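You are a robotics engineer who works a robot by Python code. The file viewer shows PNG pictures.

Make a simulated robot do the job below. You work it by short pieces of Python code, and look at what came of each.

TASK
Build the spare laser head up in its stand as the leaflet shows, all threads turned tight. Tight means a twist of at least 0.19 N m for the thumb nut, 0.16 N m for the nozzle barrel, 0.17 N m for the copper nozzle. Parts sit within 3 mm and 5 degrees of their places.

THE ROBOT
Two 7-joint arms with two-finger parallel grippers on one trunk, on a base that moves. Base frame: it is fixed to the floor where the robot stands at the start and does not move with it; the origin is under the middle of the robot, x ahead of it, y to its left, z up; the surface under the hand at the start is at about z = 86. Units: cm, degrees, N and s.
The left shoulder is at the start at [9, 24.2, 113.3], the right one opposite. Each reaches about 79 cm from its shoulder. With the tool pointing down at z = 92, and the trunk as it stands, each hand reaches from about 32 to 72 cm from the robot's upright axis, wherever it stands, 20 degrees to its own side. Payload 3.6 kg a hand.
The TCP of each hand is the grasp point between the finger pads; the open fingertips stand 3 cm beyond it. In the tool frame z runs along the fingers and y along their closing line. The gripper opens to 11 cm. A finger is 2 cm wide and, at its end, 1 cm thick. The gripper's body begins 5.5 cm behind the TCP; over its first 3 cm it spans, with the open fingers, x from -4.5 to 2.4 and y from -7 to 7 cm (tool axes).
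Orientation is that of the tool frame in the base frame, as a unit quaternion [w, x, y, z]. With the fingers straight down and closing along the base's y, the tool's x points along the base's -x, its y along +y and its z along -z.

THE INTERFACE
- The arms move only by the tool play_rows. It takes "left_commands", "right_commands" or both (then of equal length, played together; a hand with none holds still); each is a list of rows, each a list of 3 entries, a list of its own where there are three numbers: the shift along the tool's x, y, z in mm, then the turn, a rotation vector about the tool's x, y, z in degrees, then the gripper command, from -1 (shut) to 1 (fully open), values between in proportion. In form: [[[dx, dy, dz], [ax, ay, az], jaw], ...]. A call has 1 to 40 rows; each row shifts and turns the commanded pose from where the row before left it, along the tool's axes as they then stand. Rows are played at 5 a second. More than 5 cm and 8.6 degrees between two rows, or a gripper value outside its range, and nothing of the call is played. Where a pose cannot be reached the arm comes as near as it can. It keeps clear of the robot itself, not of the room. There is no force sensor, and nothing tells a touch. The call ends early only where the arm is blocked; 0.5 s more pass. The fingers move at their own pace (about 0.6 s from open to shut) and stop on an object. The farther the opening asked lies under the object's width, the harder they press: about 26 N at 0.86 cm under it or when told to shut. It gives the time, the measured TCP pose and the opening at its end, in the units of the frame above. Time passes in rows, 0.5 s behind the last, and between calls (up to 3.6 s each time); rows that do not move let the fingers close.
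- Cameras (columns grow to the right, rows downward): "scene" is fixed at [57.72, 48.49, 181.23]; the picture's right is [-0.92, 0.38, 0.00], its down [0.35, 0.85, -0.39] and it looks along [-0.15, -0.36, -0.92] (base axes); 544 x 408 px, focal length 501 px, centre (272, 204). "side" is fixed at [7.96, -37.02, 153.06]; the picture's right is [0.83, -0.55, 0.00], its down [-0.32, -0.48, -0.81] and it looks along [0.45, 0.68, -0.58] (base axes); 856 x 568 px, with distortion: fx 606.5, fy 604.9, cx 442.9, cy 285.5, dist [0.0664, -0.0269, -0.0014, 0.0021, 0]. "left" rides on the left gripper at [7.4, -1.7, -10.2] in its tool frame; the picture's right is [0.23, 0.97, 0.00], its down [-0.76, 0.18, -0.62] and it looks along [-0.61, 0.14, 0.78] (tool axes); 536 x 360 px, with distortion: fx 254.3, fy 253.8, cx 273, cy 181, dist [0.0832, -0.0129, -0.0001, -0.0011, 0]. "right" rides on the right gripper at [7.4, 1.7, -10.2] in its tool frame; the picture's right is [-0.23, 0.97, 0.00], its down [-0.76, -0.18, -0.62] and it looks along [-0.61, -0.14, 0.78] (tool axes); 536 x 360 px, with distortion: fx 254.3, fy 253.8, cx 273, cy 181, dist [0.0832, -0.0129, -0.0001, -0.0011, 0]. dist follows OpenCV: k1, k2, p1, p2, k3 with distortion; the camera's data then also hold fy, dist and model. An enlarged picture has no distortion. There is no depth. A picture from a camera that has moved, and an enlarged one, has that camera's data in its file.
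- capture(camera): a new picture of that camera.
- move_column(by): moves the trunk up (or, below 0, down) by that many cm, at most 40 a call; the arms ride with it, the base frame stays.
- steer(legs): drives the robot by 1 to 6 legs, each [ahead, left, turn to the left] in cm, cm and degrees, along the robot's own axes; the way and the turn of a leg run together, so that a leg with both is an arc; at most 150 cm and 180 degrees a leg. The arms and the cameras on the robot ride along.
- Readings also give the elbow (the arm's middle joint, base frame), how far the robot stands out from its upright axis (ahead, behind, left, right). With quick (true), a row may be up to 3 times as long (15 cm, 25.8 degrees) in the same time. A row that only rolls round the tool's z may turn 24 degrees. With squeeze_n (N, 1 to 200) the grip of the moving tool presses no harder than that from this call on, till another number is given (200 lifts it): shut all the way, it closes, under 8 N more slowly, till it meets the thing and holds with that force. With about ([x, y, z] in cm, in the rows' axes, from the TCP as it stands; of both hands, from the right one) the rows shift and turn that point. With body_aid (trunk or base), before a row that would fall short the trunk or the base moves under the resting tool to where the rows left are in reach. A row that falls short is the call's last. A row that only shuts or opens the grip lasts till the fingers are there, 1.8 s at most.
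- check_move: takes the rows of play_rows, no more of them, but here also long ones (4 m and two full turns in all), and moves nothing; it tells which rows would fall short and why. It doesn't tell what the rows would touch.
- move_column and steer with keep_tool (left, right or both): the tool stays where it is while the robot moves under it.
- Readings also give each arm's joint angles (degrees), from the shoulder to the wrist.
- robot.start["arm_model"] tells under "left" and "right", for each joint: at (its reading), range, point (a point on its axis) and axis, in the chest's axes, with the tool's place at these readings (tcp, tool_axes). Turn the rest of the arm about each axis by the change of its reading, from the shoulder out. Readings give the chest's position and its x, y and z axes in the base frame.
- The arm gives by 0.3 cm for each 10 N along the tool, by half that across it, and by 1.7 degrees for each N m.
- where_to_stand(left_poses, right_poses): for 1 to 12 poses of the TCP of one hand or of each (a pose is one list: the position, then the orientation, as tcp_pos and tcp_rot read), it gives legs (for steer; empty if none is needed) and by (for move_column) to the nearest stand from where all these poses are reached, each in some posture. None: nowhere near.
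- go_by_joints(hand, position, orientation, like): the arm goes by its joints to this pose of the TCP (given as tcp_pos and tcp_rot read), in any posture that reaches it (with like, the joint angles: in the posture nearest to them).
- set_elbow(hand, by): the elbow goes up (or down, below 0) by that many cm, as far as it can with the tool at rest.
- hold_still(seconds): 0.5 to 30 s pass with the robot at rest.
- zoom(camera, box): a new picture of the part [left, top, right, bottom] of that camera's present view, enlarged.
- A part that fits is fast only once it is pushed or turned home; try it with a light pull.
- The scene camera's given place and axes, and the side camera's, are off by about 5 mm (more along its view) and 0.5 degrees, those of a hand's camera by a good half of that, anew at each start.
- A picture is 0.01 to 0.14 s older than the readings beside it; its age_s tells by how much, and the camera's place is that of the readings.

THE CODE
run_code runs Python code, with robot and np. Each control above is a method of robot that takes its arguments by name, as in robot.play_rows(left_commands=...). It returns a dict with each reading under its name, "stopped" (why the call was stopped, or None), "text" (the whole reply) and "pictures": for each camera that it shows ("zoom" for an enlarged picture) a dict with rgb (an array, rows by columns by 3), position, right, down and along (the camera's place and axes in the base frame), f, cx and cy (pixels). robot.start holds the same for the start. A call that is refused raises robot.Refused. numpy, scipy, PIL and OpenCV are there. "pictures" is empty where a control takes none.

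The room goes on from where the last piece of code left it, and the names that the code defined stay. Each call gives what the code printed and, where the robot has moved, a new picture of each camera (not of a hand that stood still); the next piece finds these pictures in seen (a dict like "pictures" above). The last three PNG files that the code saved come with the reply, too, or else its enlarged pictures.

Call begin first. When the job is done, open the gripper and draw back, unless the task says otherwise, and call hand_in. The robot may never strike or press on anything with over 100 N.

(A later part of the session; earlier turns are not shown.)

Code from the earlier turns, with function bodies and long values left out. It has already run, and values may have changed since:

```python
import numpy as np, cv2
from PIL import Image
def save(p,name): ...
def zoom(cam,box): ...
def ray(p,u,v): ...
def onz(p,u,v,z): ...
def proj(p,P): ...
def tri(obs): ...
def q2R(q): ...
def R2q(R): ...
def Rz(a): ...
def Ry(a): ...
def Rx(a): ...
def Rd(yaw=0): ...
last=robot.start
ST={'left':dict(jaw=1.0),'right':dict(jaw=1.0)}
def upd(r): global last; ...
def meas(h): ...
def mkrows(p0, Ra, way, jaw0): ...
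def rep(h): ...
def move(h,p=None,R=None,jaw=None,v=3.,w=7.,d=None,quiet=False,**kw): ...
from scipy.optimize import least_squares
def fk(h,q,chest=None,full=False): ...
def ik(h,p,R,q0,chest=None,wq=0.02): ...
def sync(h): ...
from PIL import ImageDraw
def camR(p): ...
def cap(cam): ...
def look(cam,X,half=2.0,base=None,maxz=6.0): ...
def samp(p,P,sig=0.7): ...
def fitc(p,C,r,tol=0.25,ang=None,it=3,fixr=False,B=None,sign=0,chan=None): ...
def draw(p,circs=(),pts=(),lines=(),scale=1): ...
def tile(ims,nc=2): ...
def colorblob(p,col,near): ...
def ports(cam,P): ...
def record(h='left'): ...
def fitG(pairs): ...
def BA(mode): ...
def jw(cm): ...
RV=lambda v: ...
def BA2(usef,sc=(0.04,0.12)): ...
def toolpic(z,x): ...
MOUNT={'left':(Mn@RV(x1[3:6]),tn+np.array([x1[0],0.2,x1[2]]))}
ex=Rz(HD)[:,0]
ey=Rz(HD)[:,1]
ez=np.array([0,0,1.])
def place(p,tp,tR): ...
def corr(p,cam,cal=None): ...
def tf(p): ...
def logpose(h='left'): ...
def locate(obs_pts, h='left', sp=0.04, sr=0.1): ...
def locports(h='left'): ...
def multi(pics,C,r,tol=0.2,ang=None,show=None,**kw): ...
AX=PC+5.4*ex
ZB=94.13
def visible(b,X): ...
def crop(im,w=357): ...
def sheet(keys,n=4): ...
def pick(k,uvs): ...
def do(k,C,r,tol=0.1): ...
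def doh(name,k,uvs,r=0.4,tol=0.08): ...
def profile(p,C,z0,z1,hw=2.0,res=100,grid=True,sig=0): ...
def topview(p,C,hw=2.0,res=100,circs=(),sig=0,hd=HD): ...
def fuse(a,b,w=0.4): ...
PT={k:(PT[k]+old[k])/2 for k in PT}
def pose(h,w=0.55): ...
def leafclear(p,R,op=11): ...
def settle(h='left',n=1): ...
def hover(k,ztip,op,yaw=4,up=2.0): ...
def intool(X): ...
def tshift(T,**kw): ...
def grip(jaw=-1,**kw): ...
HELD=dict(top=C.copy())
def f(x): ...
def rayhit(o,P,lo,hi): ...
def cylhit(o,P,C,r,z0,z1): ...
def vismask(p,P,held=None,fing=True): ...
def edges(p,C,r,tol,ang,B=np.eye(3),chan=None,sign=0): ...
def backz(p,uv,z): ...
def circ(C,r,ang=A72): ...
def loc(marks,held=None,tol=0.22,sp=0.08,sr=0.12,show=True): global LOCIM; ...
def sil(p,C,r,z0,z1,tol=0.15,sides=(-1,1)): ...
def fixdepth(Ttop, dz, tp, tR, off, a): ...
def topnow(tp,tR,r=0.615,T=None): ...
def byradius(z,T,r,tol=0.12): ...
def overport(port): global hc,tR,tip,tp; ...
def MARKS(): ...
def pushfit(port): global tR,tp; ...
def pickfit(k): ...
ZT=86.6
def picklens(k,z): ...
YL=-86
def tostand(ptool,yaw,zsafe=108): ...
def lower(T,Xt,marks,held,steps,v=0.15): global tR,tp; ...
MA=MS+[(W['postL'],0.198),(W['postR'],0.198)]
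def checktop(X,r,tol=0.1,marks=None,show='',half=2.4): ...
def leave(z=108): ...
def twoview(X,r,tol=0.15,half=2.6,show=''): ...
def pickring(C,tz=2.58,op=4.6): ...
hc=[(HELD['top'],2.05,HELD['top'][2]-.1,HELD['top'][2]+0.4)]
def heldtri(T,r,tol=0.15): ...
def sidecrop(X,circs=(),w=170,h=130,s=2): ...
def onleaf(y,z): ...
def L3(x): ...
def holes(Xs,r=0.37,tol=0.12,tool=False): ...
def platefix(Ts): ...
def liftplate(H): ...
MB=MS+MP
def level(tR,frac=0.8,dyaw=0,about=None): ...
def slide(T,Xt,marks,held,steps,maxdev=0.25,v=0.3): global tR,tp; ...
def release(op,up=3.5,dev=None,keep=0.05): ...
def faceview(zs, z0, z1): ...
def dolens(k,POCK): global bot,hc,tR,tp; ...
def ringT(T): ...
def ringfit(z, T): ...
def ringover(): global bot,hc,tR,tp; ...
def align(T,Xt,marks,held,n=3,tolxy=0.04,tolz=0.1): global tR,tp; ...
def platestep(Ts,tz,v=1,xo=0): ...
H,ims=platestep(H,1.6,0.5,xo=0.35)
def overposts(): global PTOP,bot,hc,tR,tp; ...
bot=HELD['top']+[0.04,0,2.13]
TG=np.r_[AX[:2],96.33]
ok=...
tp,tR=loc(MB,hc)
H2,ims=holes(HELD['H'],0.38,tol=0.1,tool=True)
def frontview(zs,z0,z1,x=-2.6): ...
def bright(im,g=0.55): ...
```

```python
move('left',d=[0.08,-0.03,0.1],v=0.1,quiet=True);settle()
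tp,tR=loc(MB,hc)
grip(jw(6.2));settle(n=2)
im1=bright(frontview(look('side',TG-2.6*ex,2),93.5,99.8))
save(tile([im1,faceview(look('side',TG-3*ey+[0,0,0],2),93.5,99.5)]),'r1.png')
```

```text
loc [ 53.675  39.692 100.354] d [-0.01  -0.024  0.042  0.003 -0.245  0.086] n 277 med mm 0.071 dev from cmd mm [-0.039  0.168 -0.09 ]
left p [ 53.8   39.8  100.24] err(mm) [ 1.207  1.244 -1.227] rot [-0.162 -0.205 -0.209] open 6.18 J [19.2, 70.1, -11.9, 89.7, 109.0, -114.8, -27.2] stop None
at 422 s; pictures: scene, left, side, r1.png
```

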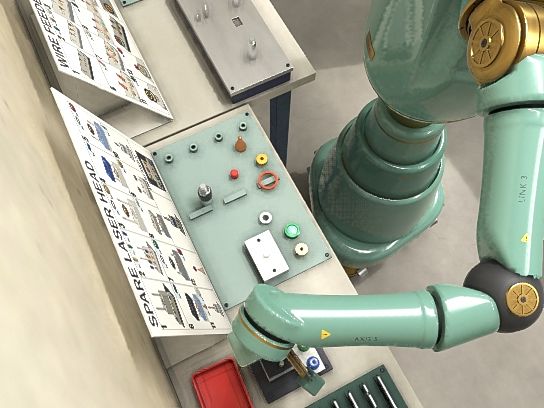

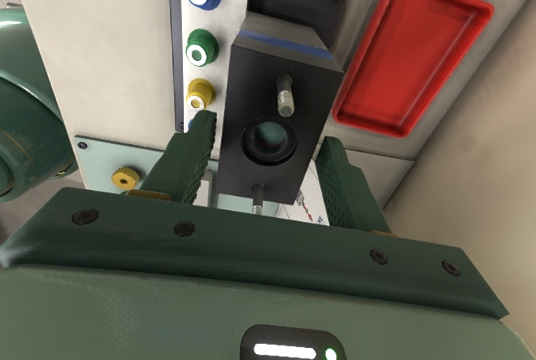

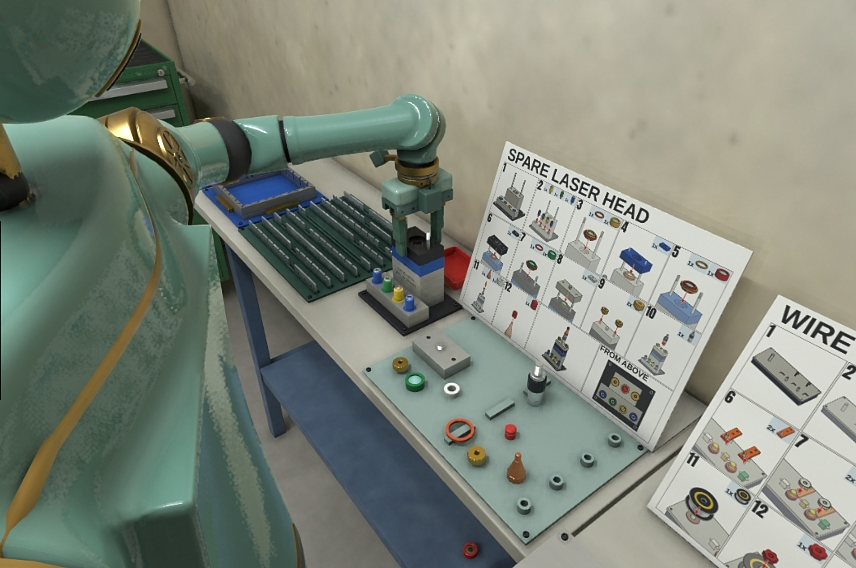

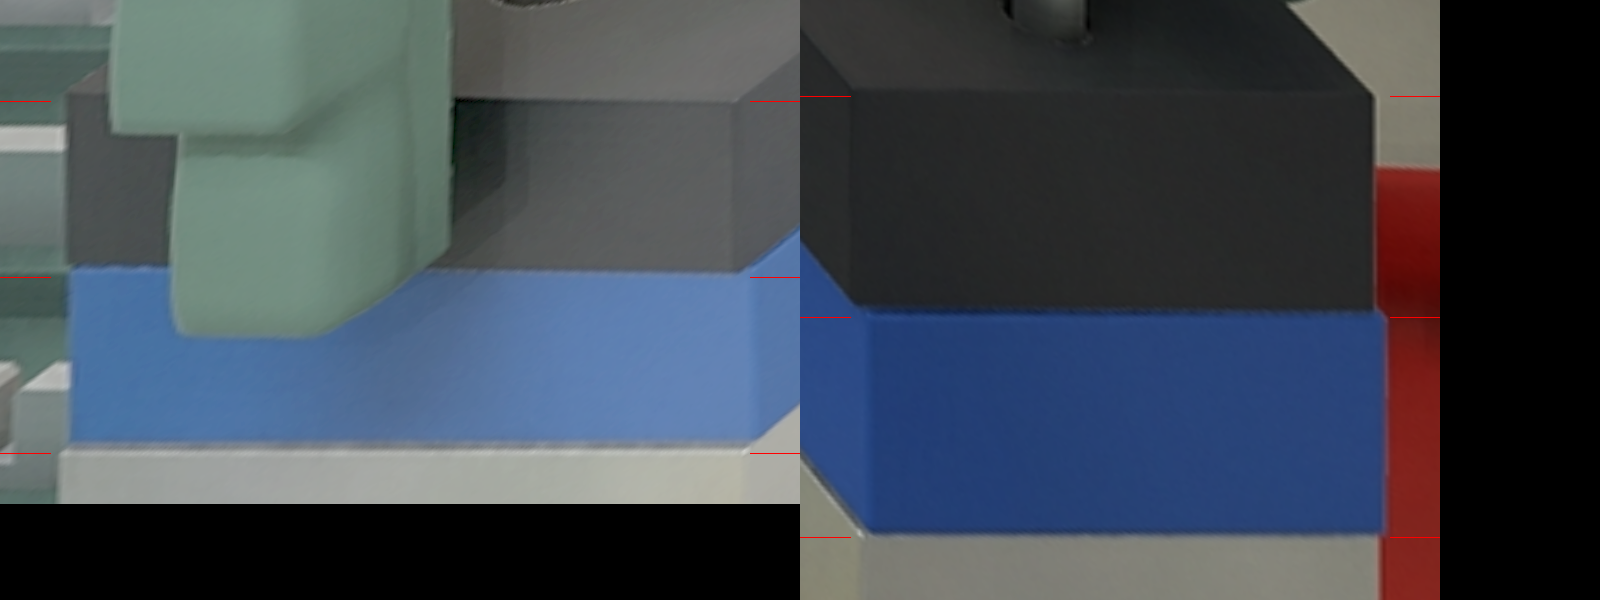

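```python
move('left',d=[0,0,4.5],v=1,quiet=True)
r=upd(robot.set_elbow(hand='left',by=12));print(r['left_elbow'],r['left_joint angles']);rep('left');settle();rep('left')
C,z,zs=checktop(np.r_[AX[:2],98.53],1.56,0.12,show='black pocket');POCK=C.copy()
c=[C+x*ex+y*ey-[0,0,z_] for z_ in (0,2.2) for x,y in [(-2.6,-4.3),(2.6,-4.3),(2.6,4.3),(-2.6,4.3)]]
Ls=[(c[i],c[(i+1)%4]) for i in range(4)]+[(c[4],c[5]),(c[4],c[7])]
zs=look('side',POCK-[0,0,1],2)
save(bright(draw(zs,[(C,1.56)],pts=c,scale=2)[250:900,450:1250]),'r1.png');save(bright(draw(z,[(C,1.56)])),'r2.png')
```

```text
[26.96, 49.04, 130.33] [117.5, 82.6, -126.4, 91.0, 120.2, -91.6, -34.7]
left p [ 53.84  39.82 104.92] err(mm) [1.607 1.444 0.573] rot [-0.241 -0.289 -0.209] open 6.18 J [117.5, 82.6, -126.4, 91.0, 120.2, -91.6, -34.7] stop None
left p [ 53.81  39.64 104.69] err(mm) [ 1.307 -0.356 -1.727] rot [-0.084 -0.122 -0.126] open 6.18 J [117.1, 82.5, -126.6, 90.8, 120.1, -91.3, -34.8] stop None
    [-0.01   0.007  0.   ] 1.563 72
    [0.023 0.029 0.   ] 1.533 68
black pocket top [53.682 40.092 98.545] rel [-0.001  0.008  0.015] [0.010825050815354648, 0.010825050815370442]
at 426 s; pictures: scene, left, side, r1.png, r2.png
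```

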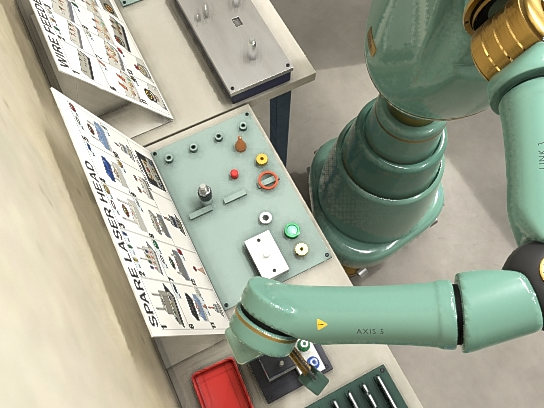

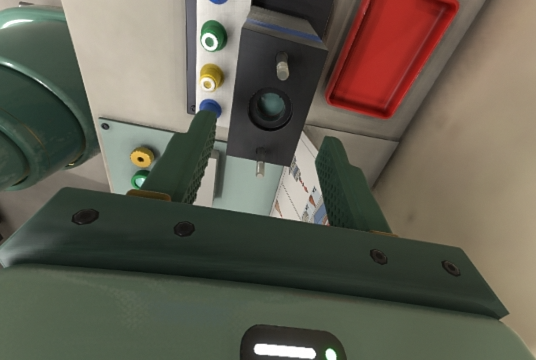

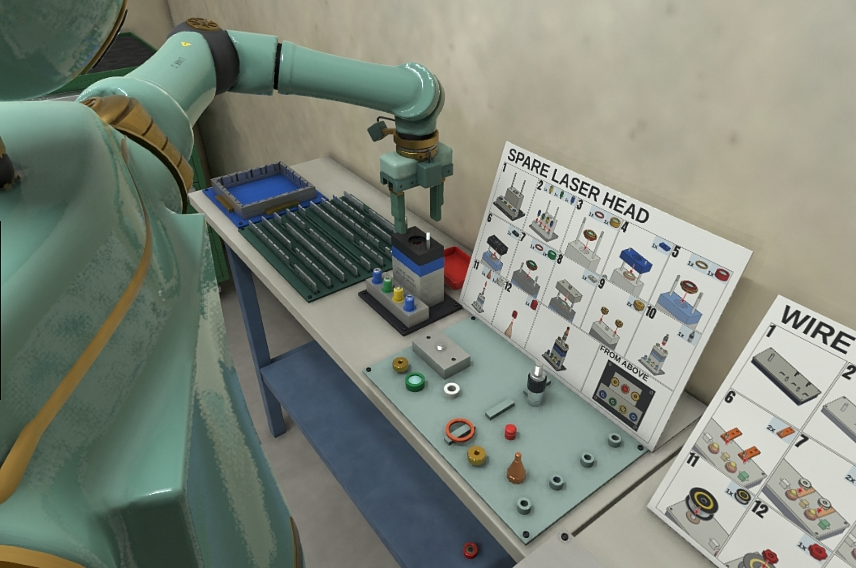

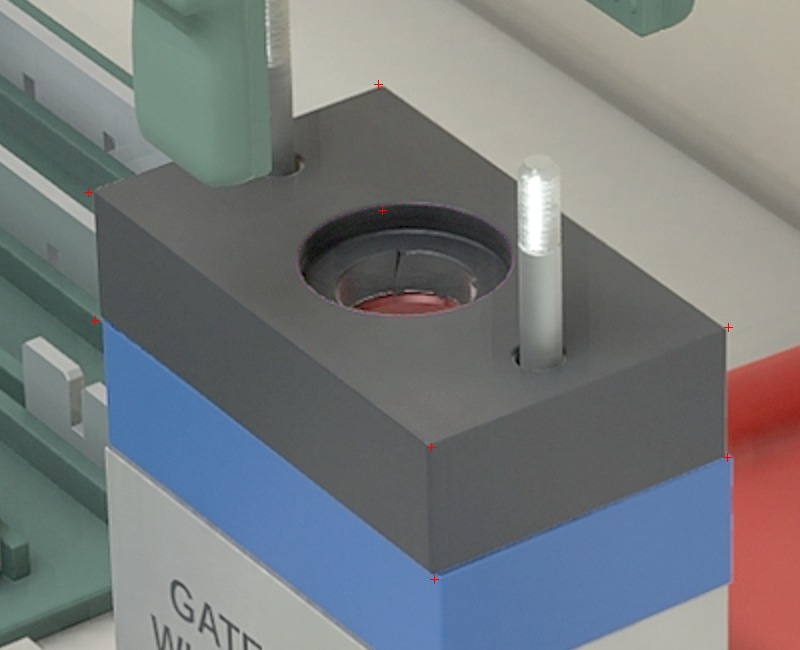

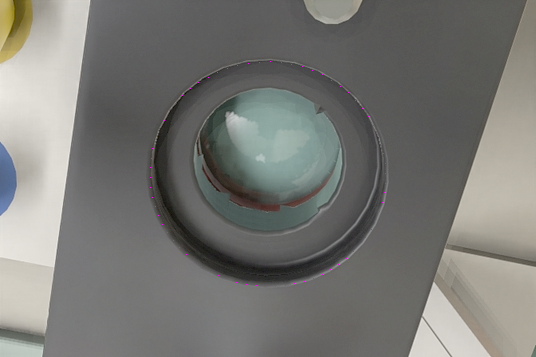

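```python
def dolens(k,POCK,yaw=4):
    global hc,bot,tp,tR
    leave(110)
    hover(k,ZT+0.7,4.1,yaw=yaw,up=2.0)
    zh=picklens(k,look('left',PT[k],2.4))
    bot=HELD['top']+[0,0,1.32]
    tostand(POCK+[-0.12,-0.03,1.5]-Rd(YL)@bot,YL)
    hc=[(HELD['top'],1.56,HELD['top'][2]-.1,HELD['top'][2]+1.35)]
    tp,tR=loc(MA,hc)
    HELD['top'],zs=heldtri(HELD['top'],1.015,0.15);bot=HELD['top']+[0,0,1.32]
    align(bot,POCK+[0,0,0.22],MA+[(POCK,1.555)],hc,n=3)
    save(tile([sidecrop(POCK+[0,0,.7],[(tp+tR@(bot-[0,0,.07]),1.5),(tp+tR@HELD['top'],1.015)],w=120,h=90,s=3),draw(zh,[(HELD['top'],1.015),(bot-[0,0,.07],1.5)])]),'r1.png')
dolens('lensGreen',POCK,-70)
```

```text
left p [41.38 20.67 92.28] err(mm) [ 1.098 -0.093 -0.2  ] rot [-0.131 -0.188 -0.05 ] open 4.07 J [92.7, 67.7, -125.4, 121.8, 87.2, -70.2, 27.3] stop None
hover [-0.054 -0.162  4.459] 1.0227404280907681
low [-0.074  0.014  2.453] 1.0199754578511462
left p [41.32 20.58 90.27] err(mm) [ 1.833  0.063 -0.411] rot [-0.066 -0.094 -0.05 ] open 2.83 J [88.3, 66.9, -123.2, 120.2, 84.7, -68.9, 27.4] stop None
held [-0.073  0.003  2.453] 1.0220345953662757
left p [ 53.7   40.09 103.59] err(mm) [ 1.459 -0.44  -2.278] rot [-0.162 -0.006 -0.112] open 2.83 J [101.0, 84.1, -108.3, 91.0, 118.6, -93.7, -33.7] stop None
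loc [ 53.741  40.073 103.658] d [ 0.106 -0.037 -0.034 -0.095 -0.001  0.182] n 371 med mm 0.06 dev from cmd mm [ 1.866 -0.61  -1.593]
heldtri [-0.073  0.003  2.453] -> [-0.094  0.007  2.489] gap 0.047
  off [ 0.076 -0.132  1.077]
  off [-0.007  0.279 -0.036]
  off [ 0.013 -0.088  0.051]
  off [ 0.019 -0.088  0.048]
at 448 s; pictures: scene, left, side, r1.png
```

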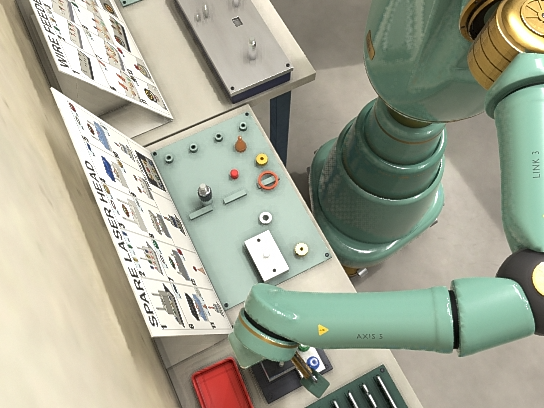

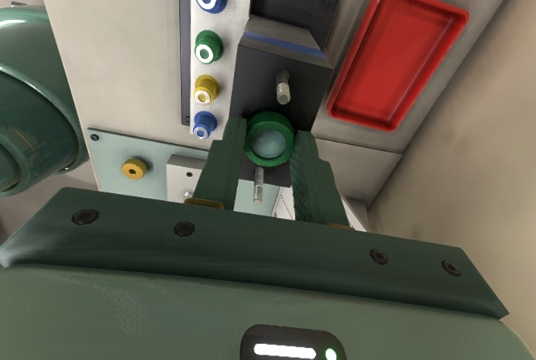

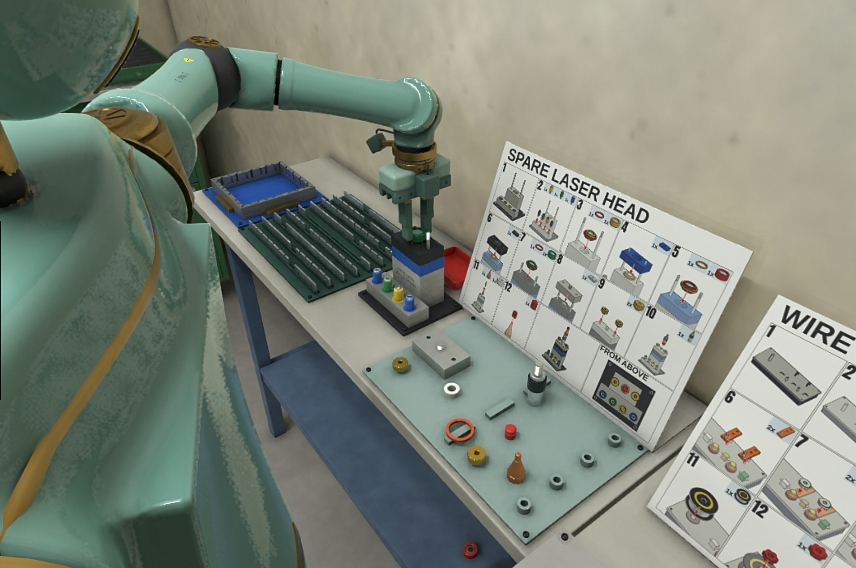

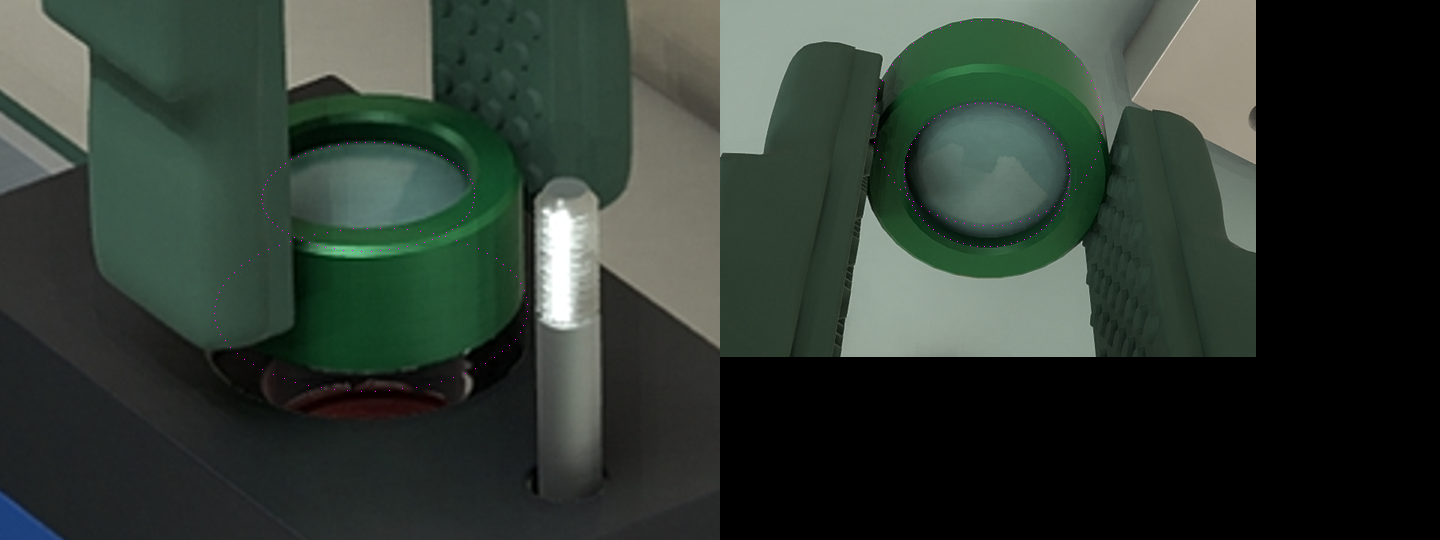

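```python
tp,tR=loc(MA,hc)
c=MOUNT['left'][1];T=HELD['top'];T=c+(T-c)*(2.39-c[2])/(T[2]-c[2])
T,zs=heldtri(T,1.015,0.09);HELD['top']=T;bot=T+[0,0,1.32]
print(tp+tR@bot-POCK)
save(tile([sidecrop(POCK+[0,0,.7],[(tp+tR@(bot-[0,0,.07]),1.5),(tp+tR@HELD['top'],1.015),(POCK,1.55)],w=120,h=90,s=3)]+[tile([crop(i) for i in LOCIM],3)[::2,::2]]),'r1.png')
```

```text
loc [ 53.684  40.116 102.63 ] d [ 0.079 -0.015 -0.017 -0.106  0.055  0.167] n 373 med mm 0.058 dev from cmd mm [ 2.069 -0.405 -1.116]
heldtri [-0.036 -0.004  2.39 ] -> [ 0.001 -0.012  2.324] gap 0.043
[-0.01   0.016  0.441]
at 448 s; pictures: r1.png
```

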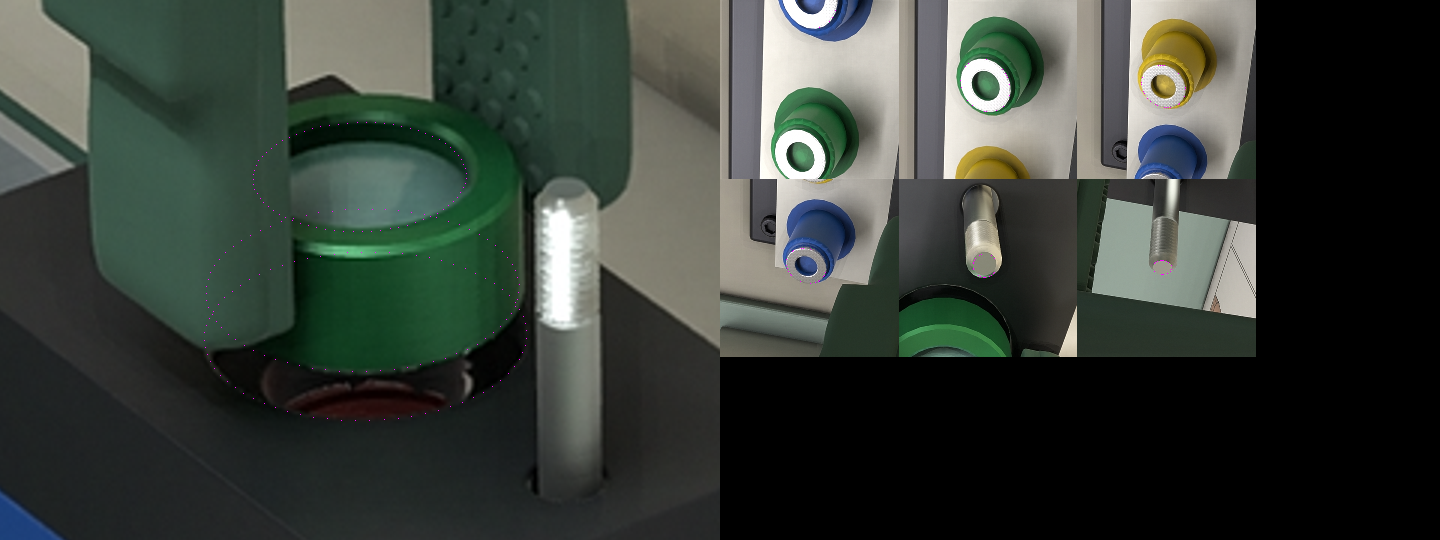

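```python
move('left',d=[-0.015,0,-0.3],v=0.15,quiet=True)
ok=slide(bot,POCK,MA,hc,[0.25,0.2,0.15,0.12,0.1],maxdev=0.15,v=0.15)
save(sidecrop(POCK+[0,0,.7],w=120,h=90,s=3),'r1.png')
```

```text
at [-0.079  0.092 -0.07 ] dev mm [ 1.568  0.311 -0.722]
  at [-0.032  0.031 -0.301] dev mm [ 2.029 -0.291 -1.037]
  at [-0.003  0.028 -0.439] dev mm [ 2.298 -0.309 -0.912]
  at [-0.063  0.048 -0.439] dev mm [ 1.703 -0.111  0.287]
  at [-0.065  0.048 -0.454] dev mm [ 1.63  -0.113  1.13 ]
at 453 s; pictures: scene, left, side, r1.png
```

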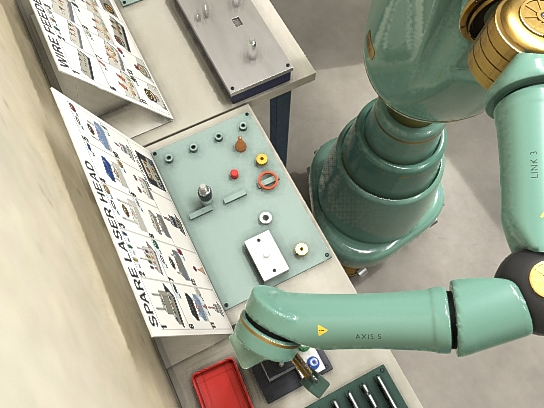

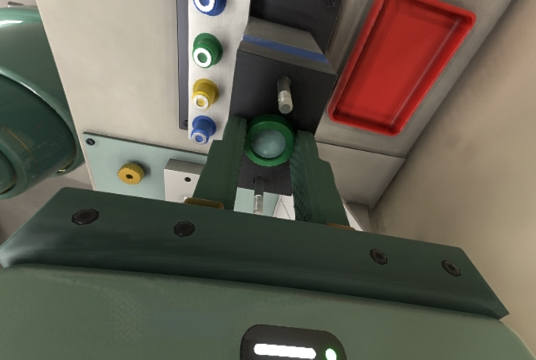

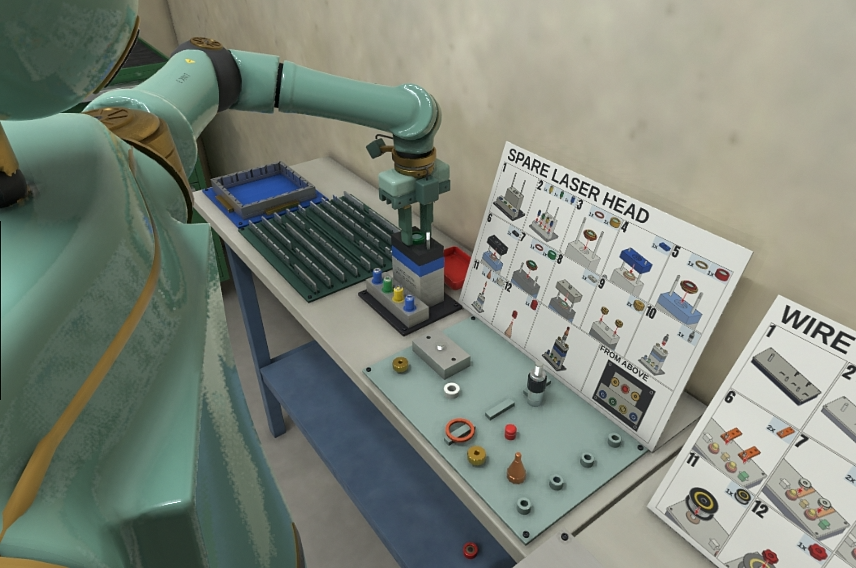

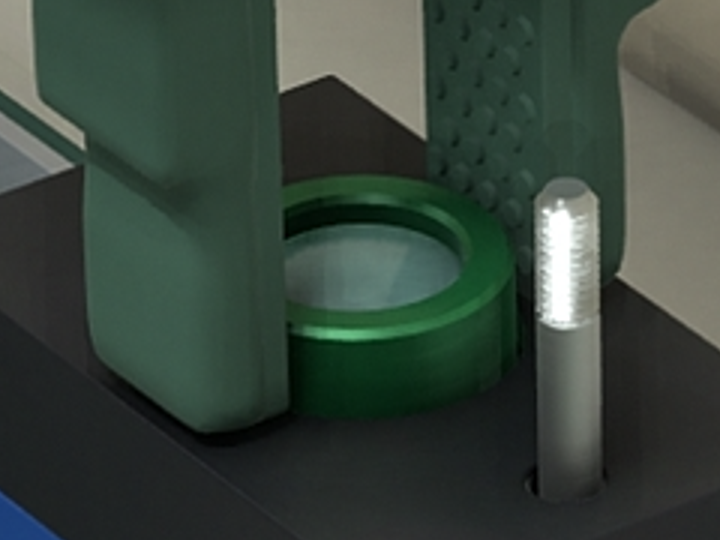

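```python
release(3.8,dev=0.2)
C,z,zs=checktop(POCK+[0,0,0.84],1.015,0.08,show='lens');LENS=C+[0,0,0.05]
im1=draw(z,[(C,1.015)]);im2=profile(zs,POCK,96.9,100.9,2.6,100)
leave(110)
hover('ringO1',87.35,4.7,yaw=30,up=2.0)
C,z,zs=twoview(np.r_[PT['ringO1'][:2],87.75],1.55,0.2)
T=byradius(tf(z),intool(C),1.551,0.08);print('by radius',T)
save(tile([im1,im2,topview(z,C,2.4,80,(1.55,2.0)),topview(zs,C,2.4,80,(1.55,2.0))]),'r1.png')
```

```text
left p [ 53.62  40.26 101.63] err(mm) [ 1.574  1.035 -1.417] rot [-0.078 -0.084 -0.112] open 3.85 J [98.2, 83.6, -109.0, 90.2, 116.8, -89.3, -35.7] stop None
    [-0.006  0.018  0.   ] 1.032 72
    [-0.002  0.137  0.   ] 1.006 72
lens top [53.651 40.145 99.444] rel [-0.031  0.053  0.059] [0.018622505947744193, 0.01862250594772767]
left p [41.65  9.09 92.38] err(mm) [2.238 2.494 0.3  ] rot [-0.089  0.332 -0.344] open 4.74 J [84.7, 47.4, -114.0, 115.4, 91.6, -77.3, 142.8] stop None
    [41.532  9.045 87.75 ] 1.558 72
    [41.359  8.941 87.75 ] 1.55 67
 [41.601  9.177 87.397] [0.05991381830816099, 0.05991381830815763] tool [-0.029  0.092  4.984]
by radius [0.134 0.004 4.554]
at 465 s; pictures: scene, left, side, r1.png
```

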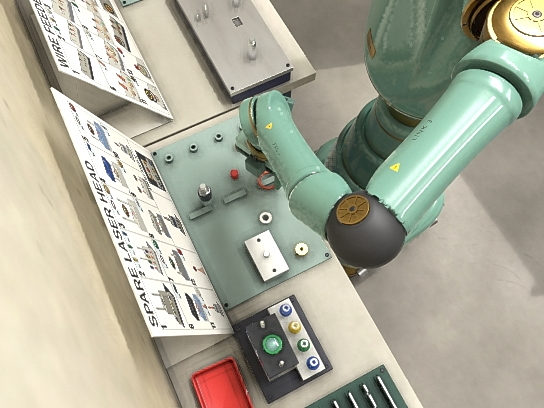

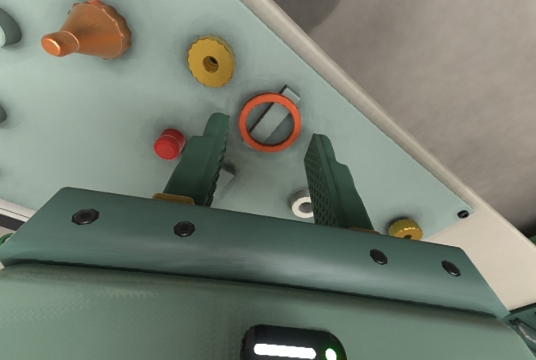

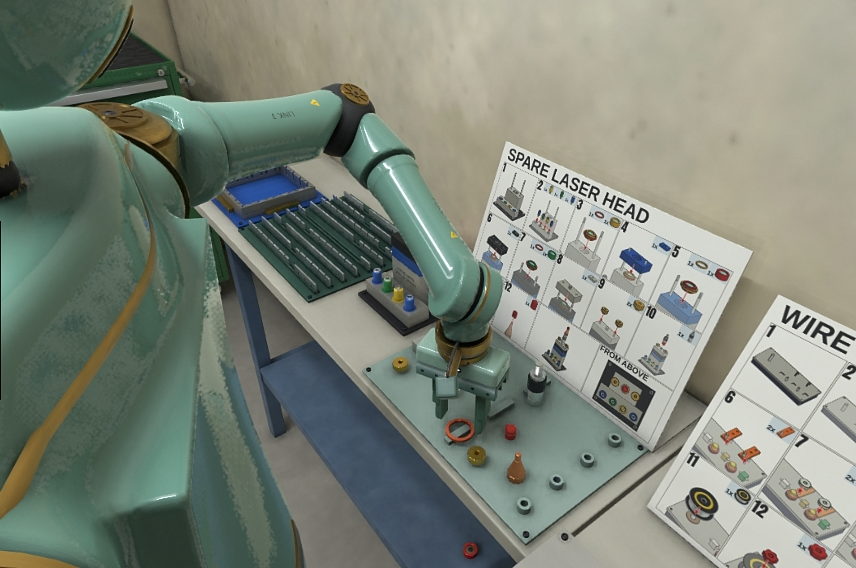

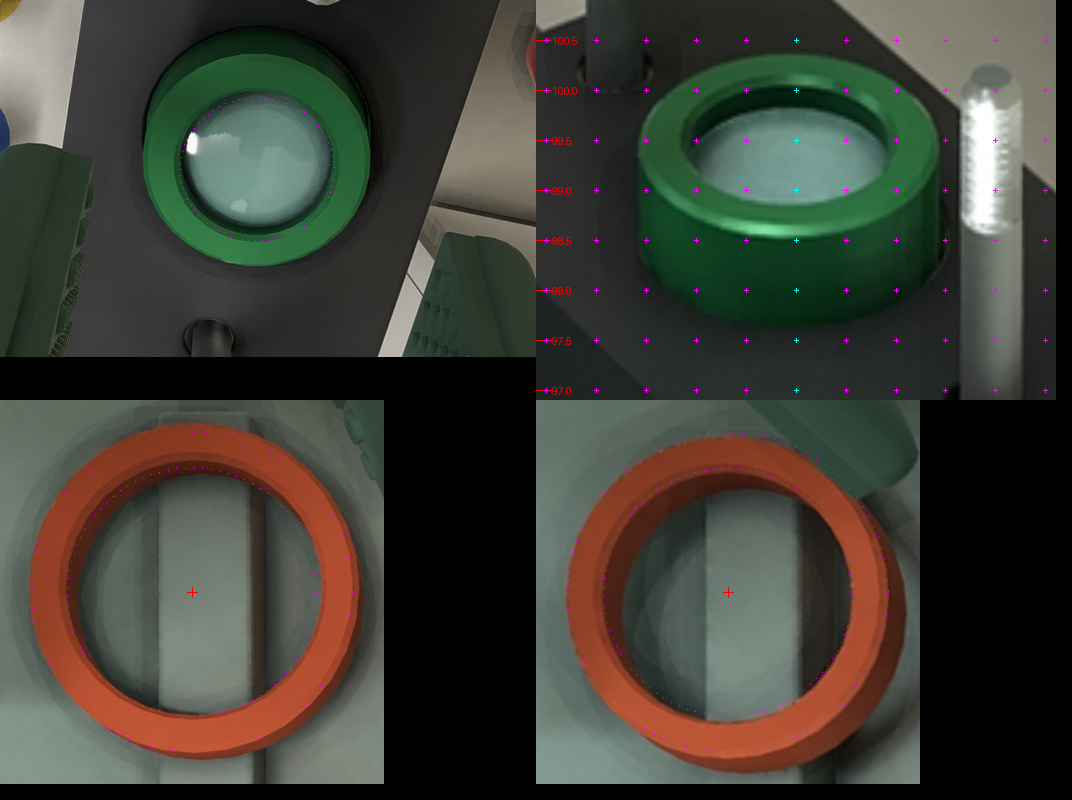

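```python
LENS=np.array([53.655,40.135,99.445])
def ringT(T):
    p,R=pose('left');z=tf(look('left',p+R@T,2.6));T=byradius(z,T,1.551,0.15);T=byradius(z,T,1.551,0.06);print('ring',T);return T,z
tshift([T[0],T[1],T[2]-3.3],v=0.7,quiet=True);settle();T,z=ringT(np.array([0,0,3.3]));assert abs(T[2]-3.3)<0.3
tshift([T[0]*.7,T[1]*.7,T[2]-2.58],v=0.3,quiet=True);settle();T,z=ringT(np.array([0,0,2.58]));rep('left');assert abs(T[2]-2.58)<0.2
grip()
move('left',d=[0,0,1.0],v=0.4,quiet=True);settle();T,zh=ringT(T*[1,0,1]);HELD['top']=T
im0=ringover()
T2,zs=heldtri(HELD['top'],1.55,0.1)
X=tp+tR@T2;save(tile([im0,sidecrop(X,[(X,1.55),(X,2.0),(X-[0,0,.34],2.0)],w=120,h=80,s=3)]),'r1.png')
```

```text
ring [-0.078 -0.009  3.262]
ring [-0.037  0.045  2.624]
left p [41.49  8.88 90.29] err(mm) [ 1.32   0.817 -1.244] rot [-0.059  0.221 -0.455] open 4.74 J [82.0, 46.1, -114.2, 113.2, 88.8, -75.4, 142.4] stop None
left p [41.47  8.87 90.29] err(mm) [ 1.12   0.717 -1.244] rot [ 0.051  0.251 -0.455] open 3.81 J [81.9, 46.1, -114.1, 113.2, 88.9, -75.4, 142.4] stop None
ring [-0.029  0.014  2.554]
left p [ 53.76  40.2  103.59] err(mm) [ 2.411  0.67  -1.288] rot [ 0.162  0.006 -0.19 ] open 3.81 J [88.1, 84.1, -95.1, 90.6, 117.5, -94.5, -33.3] stop None
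loc [ 53.752  40.163 103.65 ] d [ 0.101 -0.007  0.002 -0.066 -0.05   0.195] n 318 med mm 0.078 dev from cmd mm [ 2.335  0.3   -0.69 ]
heldtri [-0.029  0.014  2.554] -> [0.025 0.003 2.459] gap 0.007
at 479 s; pictures: scene, left, side, r1.png
```

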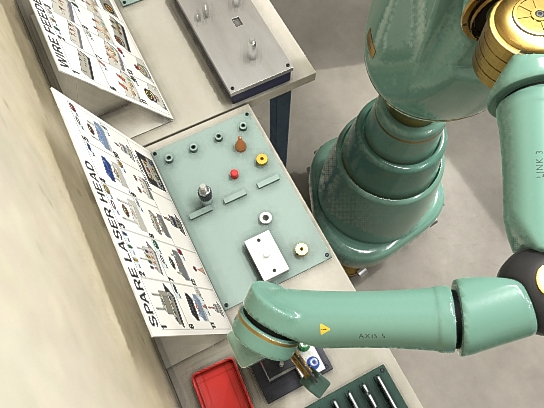

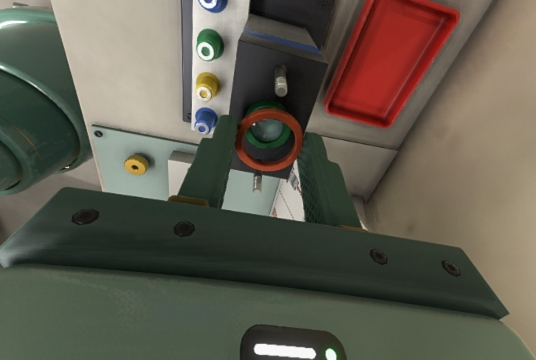

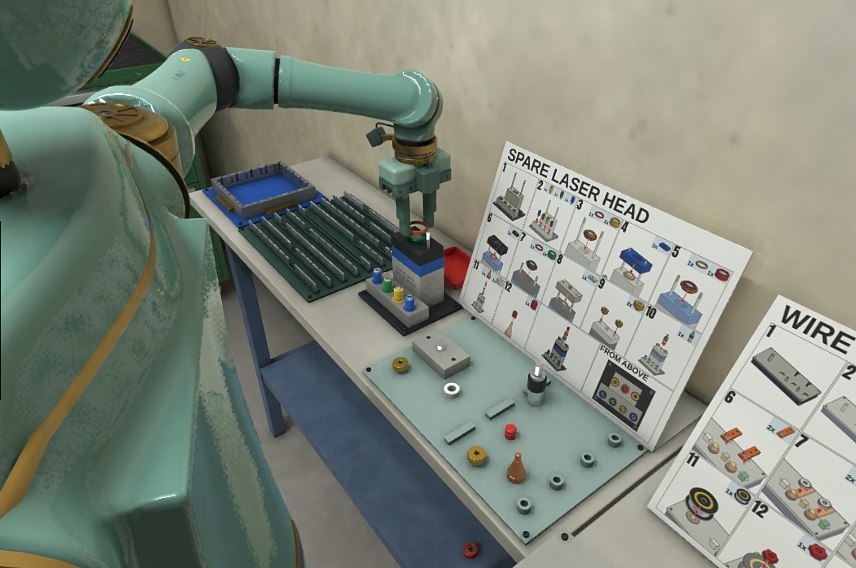

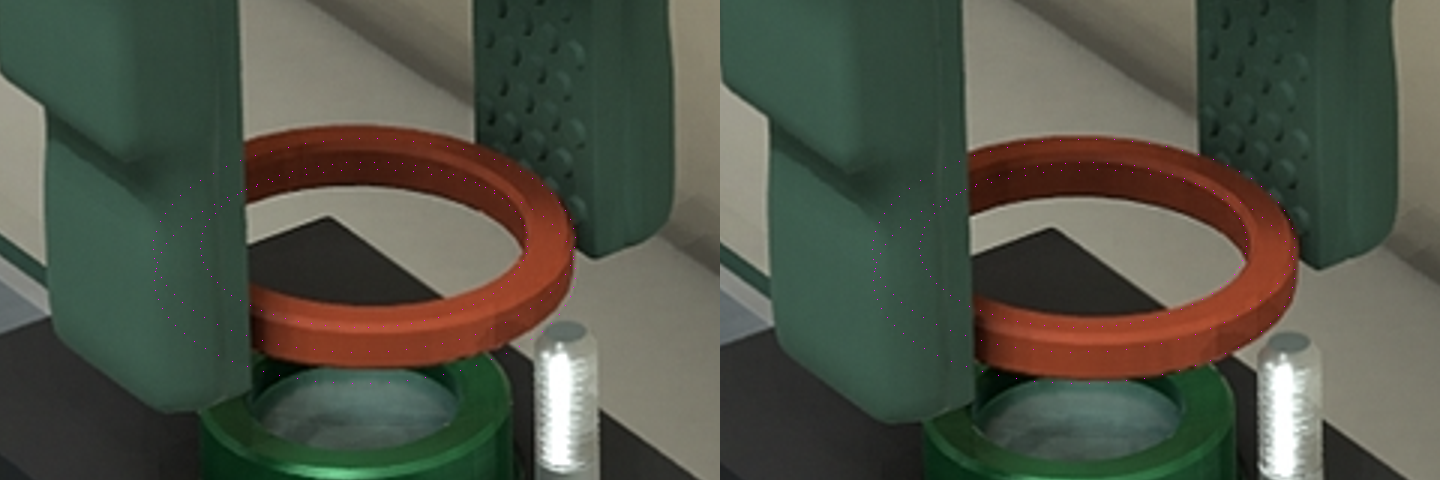

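```python
HELD['top']=T2+[0.01,0,-0.02];bot=HELD['top']+[0,0,0.42]
align(bot,LENS+[0,0,0.25],MA,hc)
ok=slide(bot,LENS,MA,hc,[0.3,0.25,0.2],maxdev=0.15,v=0.15)
if ok:
    X=tp+tR@bot;dd=AX-X;move('left',d=[dd[0]*.6,dd[1]*.6,0],quiet=True)
    ok=slide(bot,np.r_[AX[:2],POCK[2]],MA,hc,[X[2]-POCK[2]-0.2],maxdev=0.15,v=0.15)
save(tile([sidecrop(LENS,w=120,h=80,s=3),look('left',LENS,2.6)['rgb']]),'r1.png')
```

```text
off [0.1   0.064 1.095]
  off [0.049 0.012 0.04 ]
  off [0.055 0.019 0.039]
  off [-0.009 -0.055 -0.057]
  at [ 0.024 -0.048 -0.035] dev mm [ 3.034 -0.102 -0.221]
  at [ 0.037 -0.073 -0.104] dev mm [ 3.119 -0.441  1.591]
  resistance
at 484 s; pictures: scene, left, side, r1.png
```

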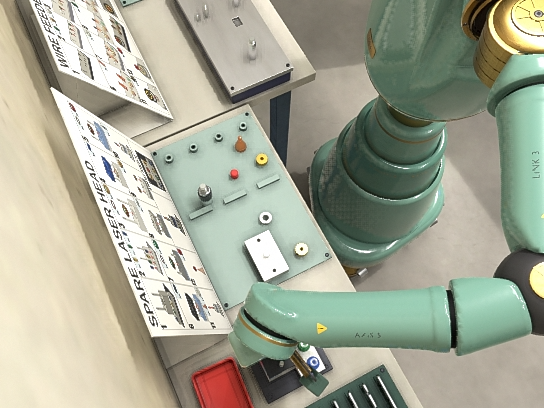

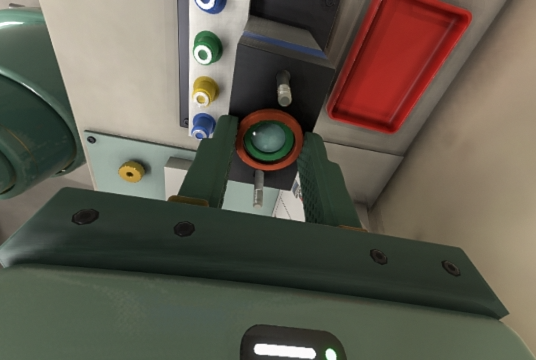

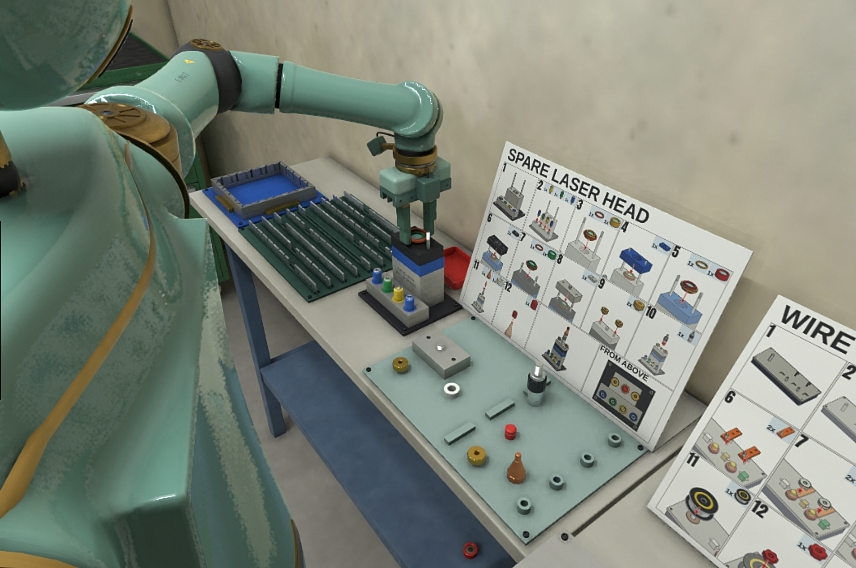

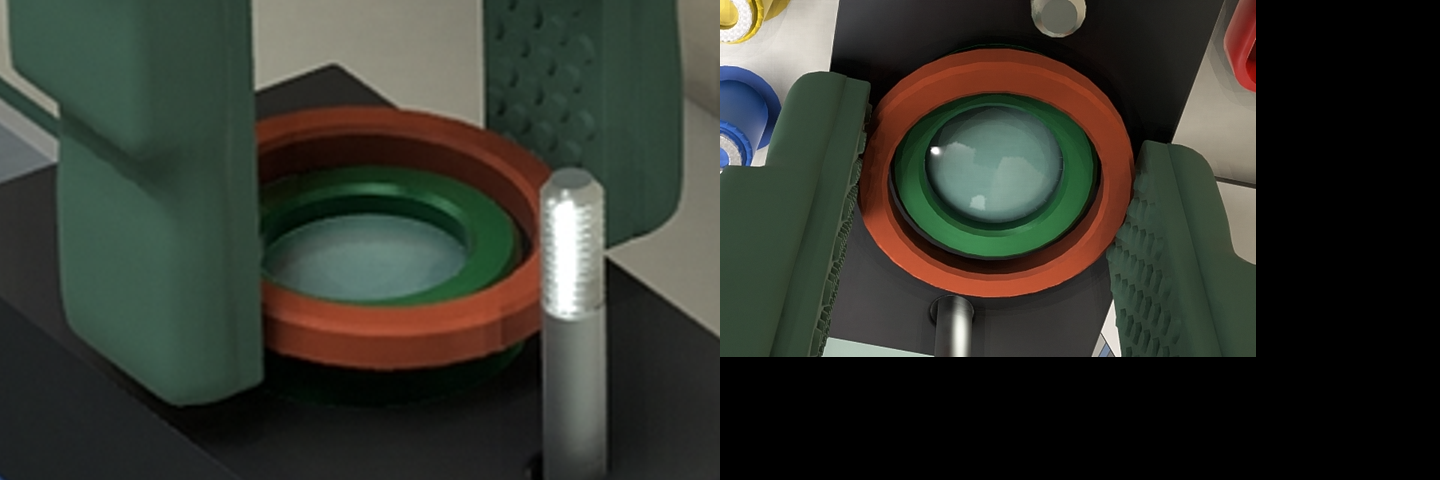

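```python
move('left',d=[-0.03,0.09,0.45],v=0.15,quiet=True);settle()
tp,tR=loc(MA,hc);print(tp+tR@bot-LENS)
def ringpose(T,r=1.551):
    zh=place(look('left',tp+tR@T,2.6),tp,tR);zs=look('side',tp+tR@T,2);zs['tool']=(tp,tR)
    x=np.r_[tp+tR@T,0,0]
    def Bm(x): return RV([x[3],x[4],0])
    for t in (0.2,0.12,0.06):
        E=[]
        for p in (zh,zs):
            az=np.degrees(np.arctan2(*(p['position']-x[:3])[1::-1]))
            for rr,ang in ((r,az+np.arange(-70,71,4.)),(1.99,az+180+np.arange(-70,71,4.))):
                P=x[:3]+(circ(np.zeros(3),rr,ang))@Bm(x).T;m=vismask(p,P)
                if m.sum(): E.append((p,rr,edges(p,x[:3],rr,t,ang[m],Bm(x),chan=[1,-1,0],sign=1 if rr==r else -1)))
        def f(x):
            n=Bm(x)[:,2];o=[]
            for p,rr,uv in E:
                d=np.outer((uv[:,0]-p['cx'])/p['f'],p['right'])+np.outer((uv[:,1]-p['cy'])/p['f'],p['down'])+p['along']
                Q=p['position']+d*(((x[:3]-p['position'])@n)/(d@n))[:,None];o.append(np.linalg.norm(Q-x[:3],axis=1)-rr)
            return np.concatenate(o)
        s=least_squares(f,x,loss='cauchy',f_scale=0.02);x=s.x
    print('ring',x[:3]-LENS,'tilt',x[3:],'med',np.median(abs(s.fun)).round(3))
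    P=x[:3]+circ(np.zeros(3),r)@Bm(x).T
    save(tile([draw(zh,pts=P[::6],scale=1.5),draw(zs,pts=P[::6],scale=3)[600:1100,900:1700]]),'r1.png')
    return x
xr=ringpose(HELD['top'])
```

```text
loc [ 53.533  40.103 102.349] d [ 0.086 -0.04  -0.037 -0.026  0.058  0.15 ] n 283 med mm 0.072 dev from cmd mm [ 1.871 -0.44  -1.423]
[-0.118  0.004  0.045]
ring [-0.109  0.005  0.512] tilt [3.737 2.799] med 0.007
at 485 s; pictures: scene, side, r1.png
```

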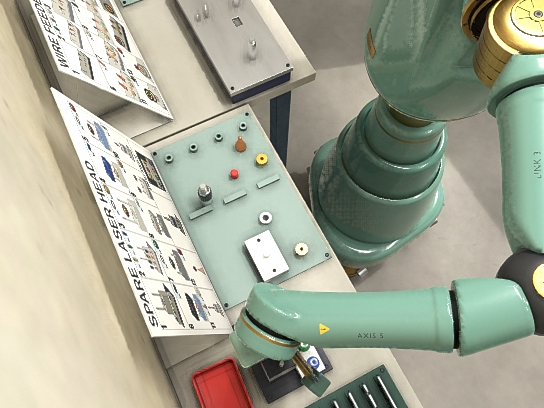

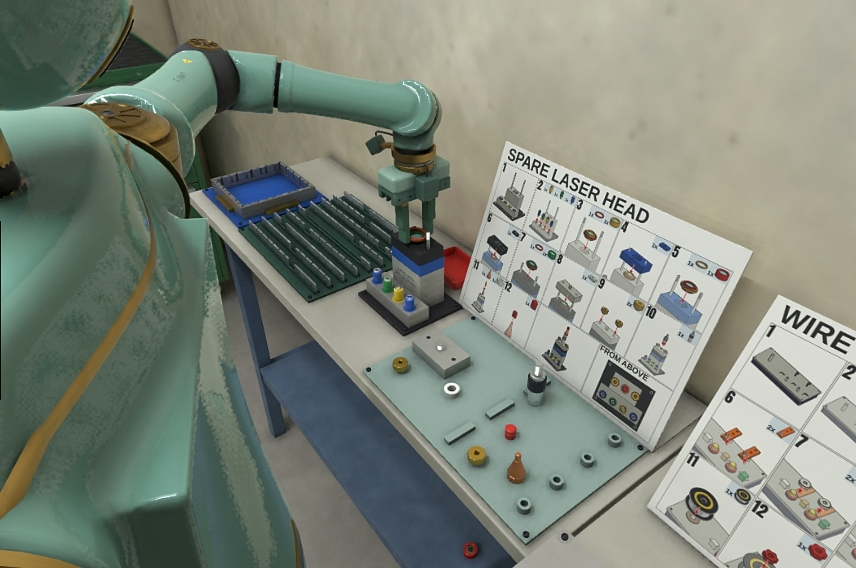

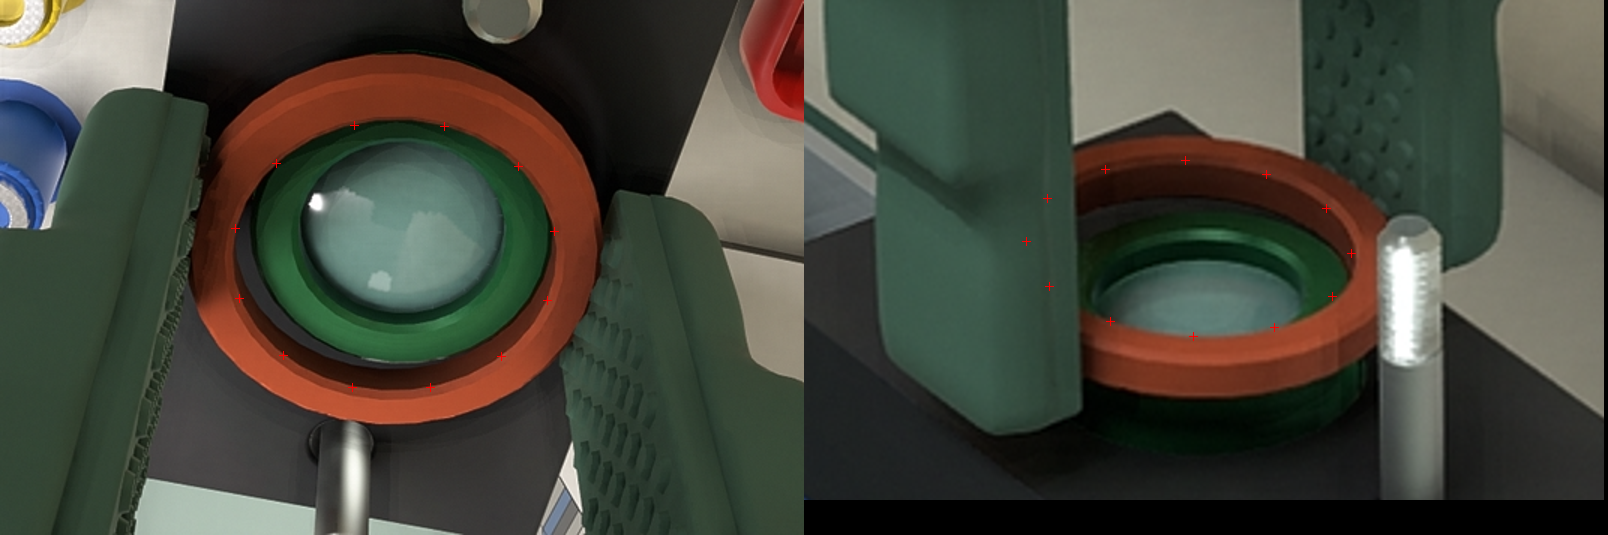

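```python
Tc=tR.T@(xr[:3]-tp);Rn=RV([-xr[3],-xr[4],0])@ST['left']['R']
move('left',ST['left']['p']+ST['left']['R']@Tc-Rn@Tc+[0.1,0,0.35],Rn,v=0.3,w=2,quiet=True);settle()
tp,tR=loc(MA,hc);xr=ringpose(Tc);Tc=tR.T@(xr[:3]-tp);HELD['top']=Tc
z=place(look('left',LENS,2),tp,tR);C,r,q=fitc(z,LENS-[0,0,0.06],1.015,0.06,ang=np.arange(100,440,4.));print('lens',C-LENS,r)
C2,r2,q=fitc(z,LENS-[0,0,0.07],1.495,0.08,ang=np.arange(200,340,4.),fixr=True);print('lens far rim',C2-LENS)
save(draw(z,[(C,r),(C2,1.495)],scale=1.5),'r2.png')
```

```text
loc [ 53.471  40.284 102.701] d [ 0.037 -0.001 -0.071  0.004  0.161  0.165] n 321 med mm 0.055 dev from cmd mm [ 1.42  -0.191 -1.341]
ring [-0.071  0.04   0.893] tilt [-0.257  0.266] med 0.007
lens [-0.034  0.007 -0.06 ] 1.0144301846065749
lens far rim [-0.032  0.012 -0.07 ]
at 486 s; pictures: scene, left, side, r1.png, r2.png
```

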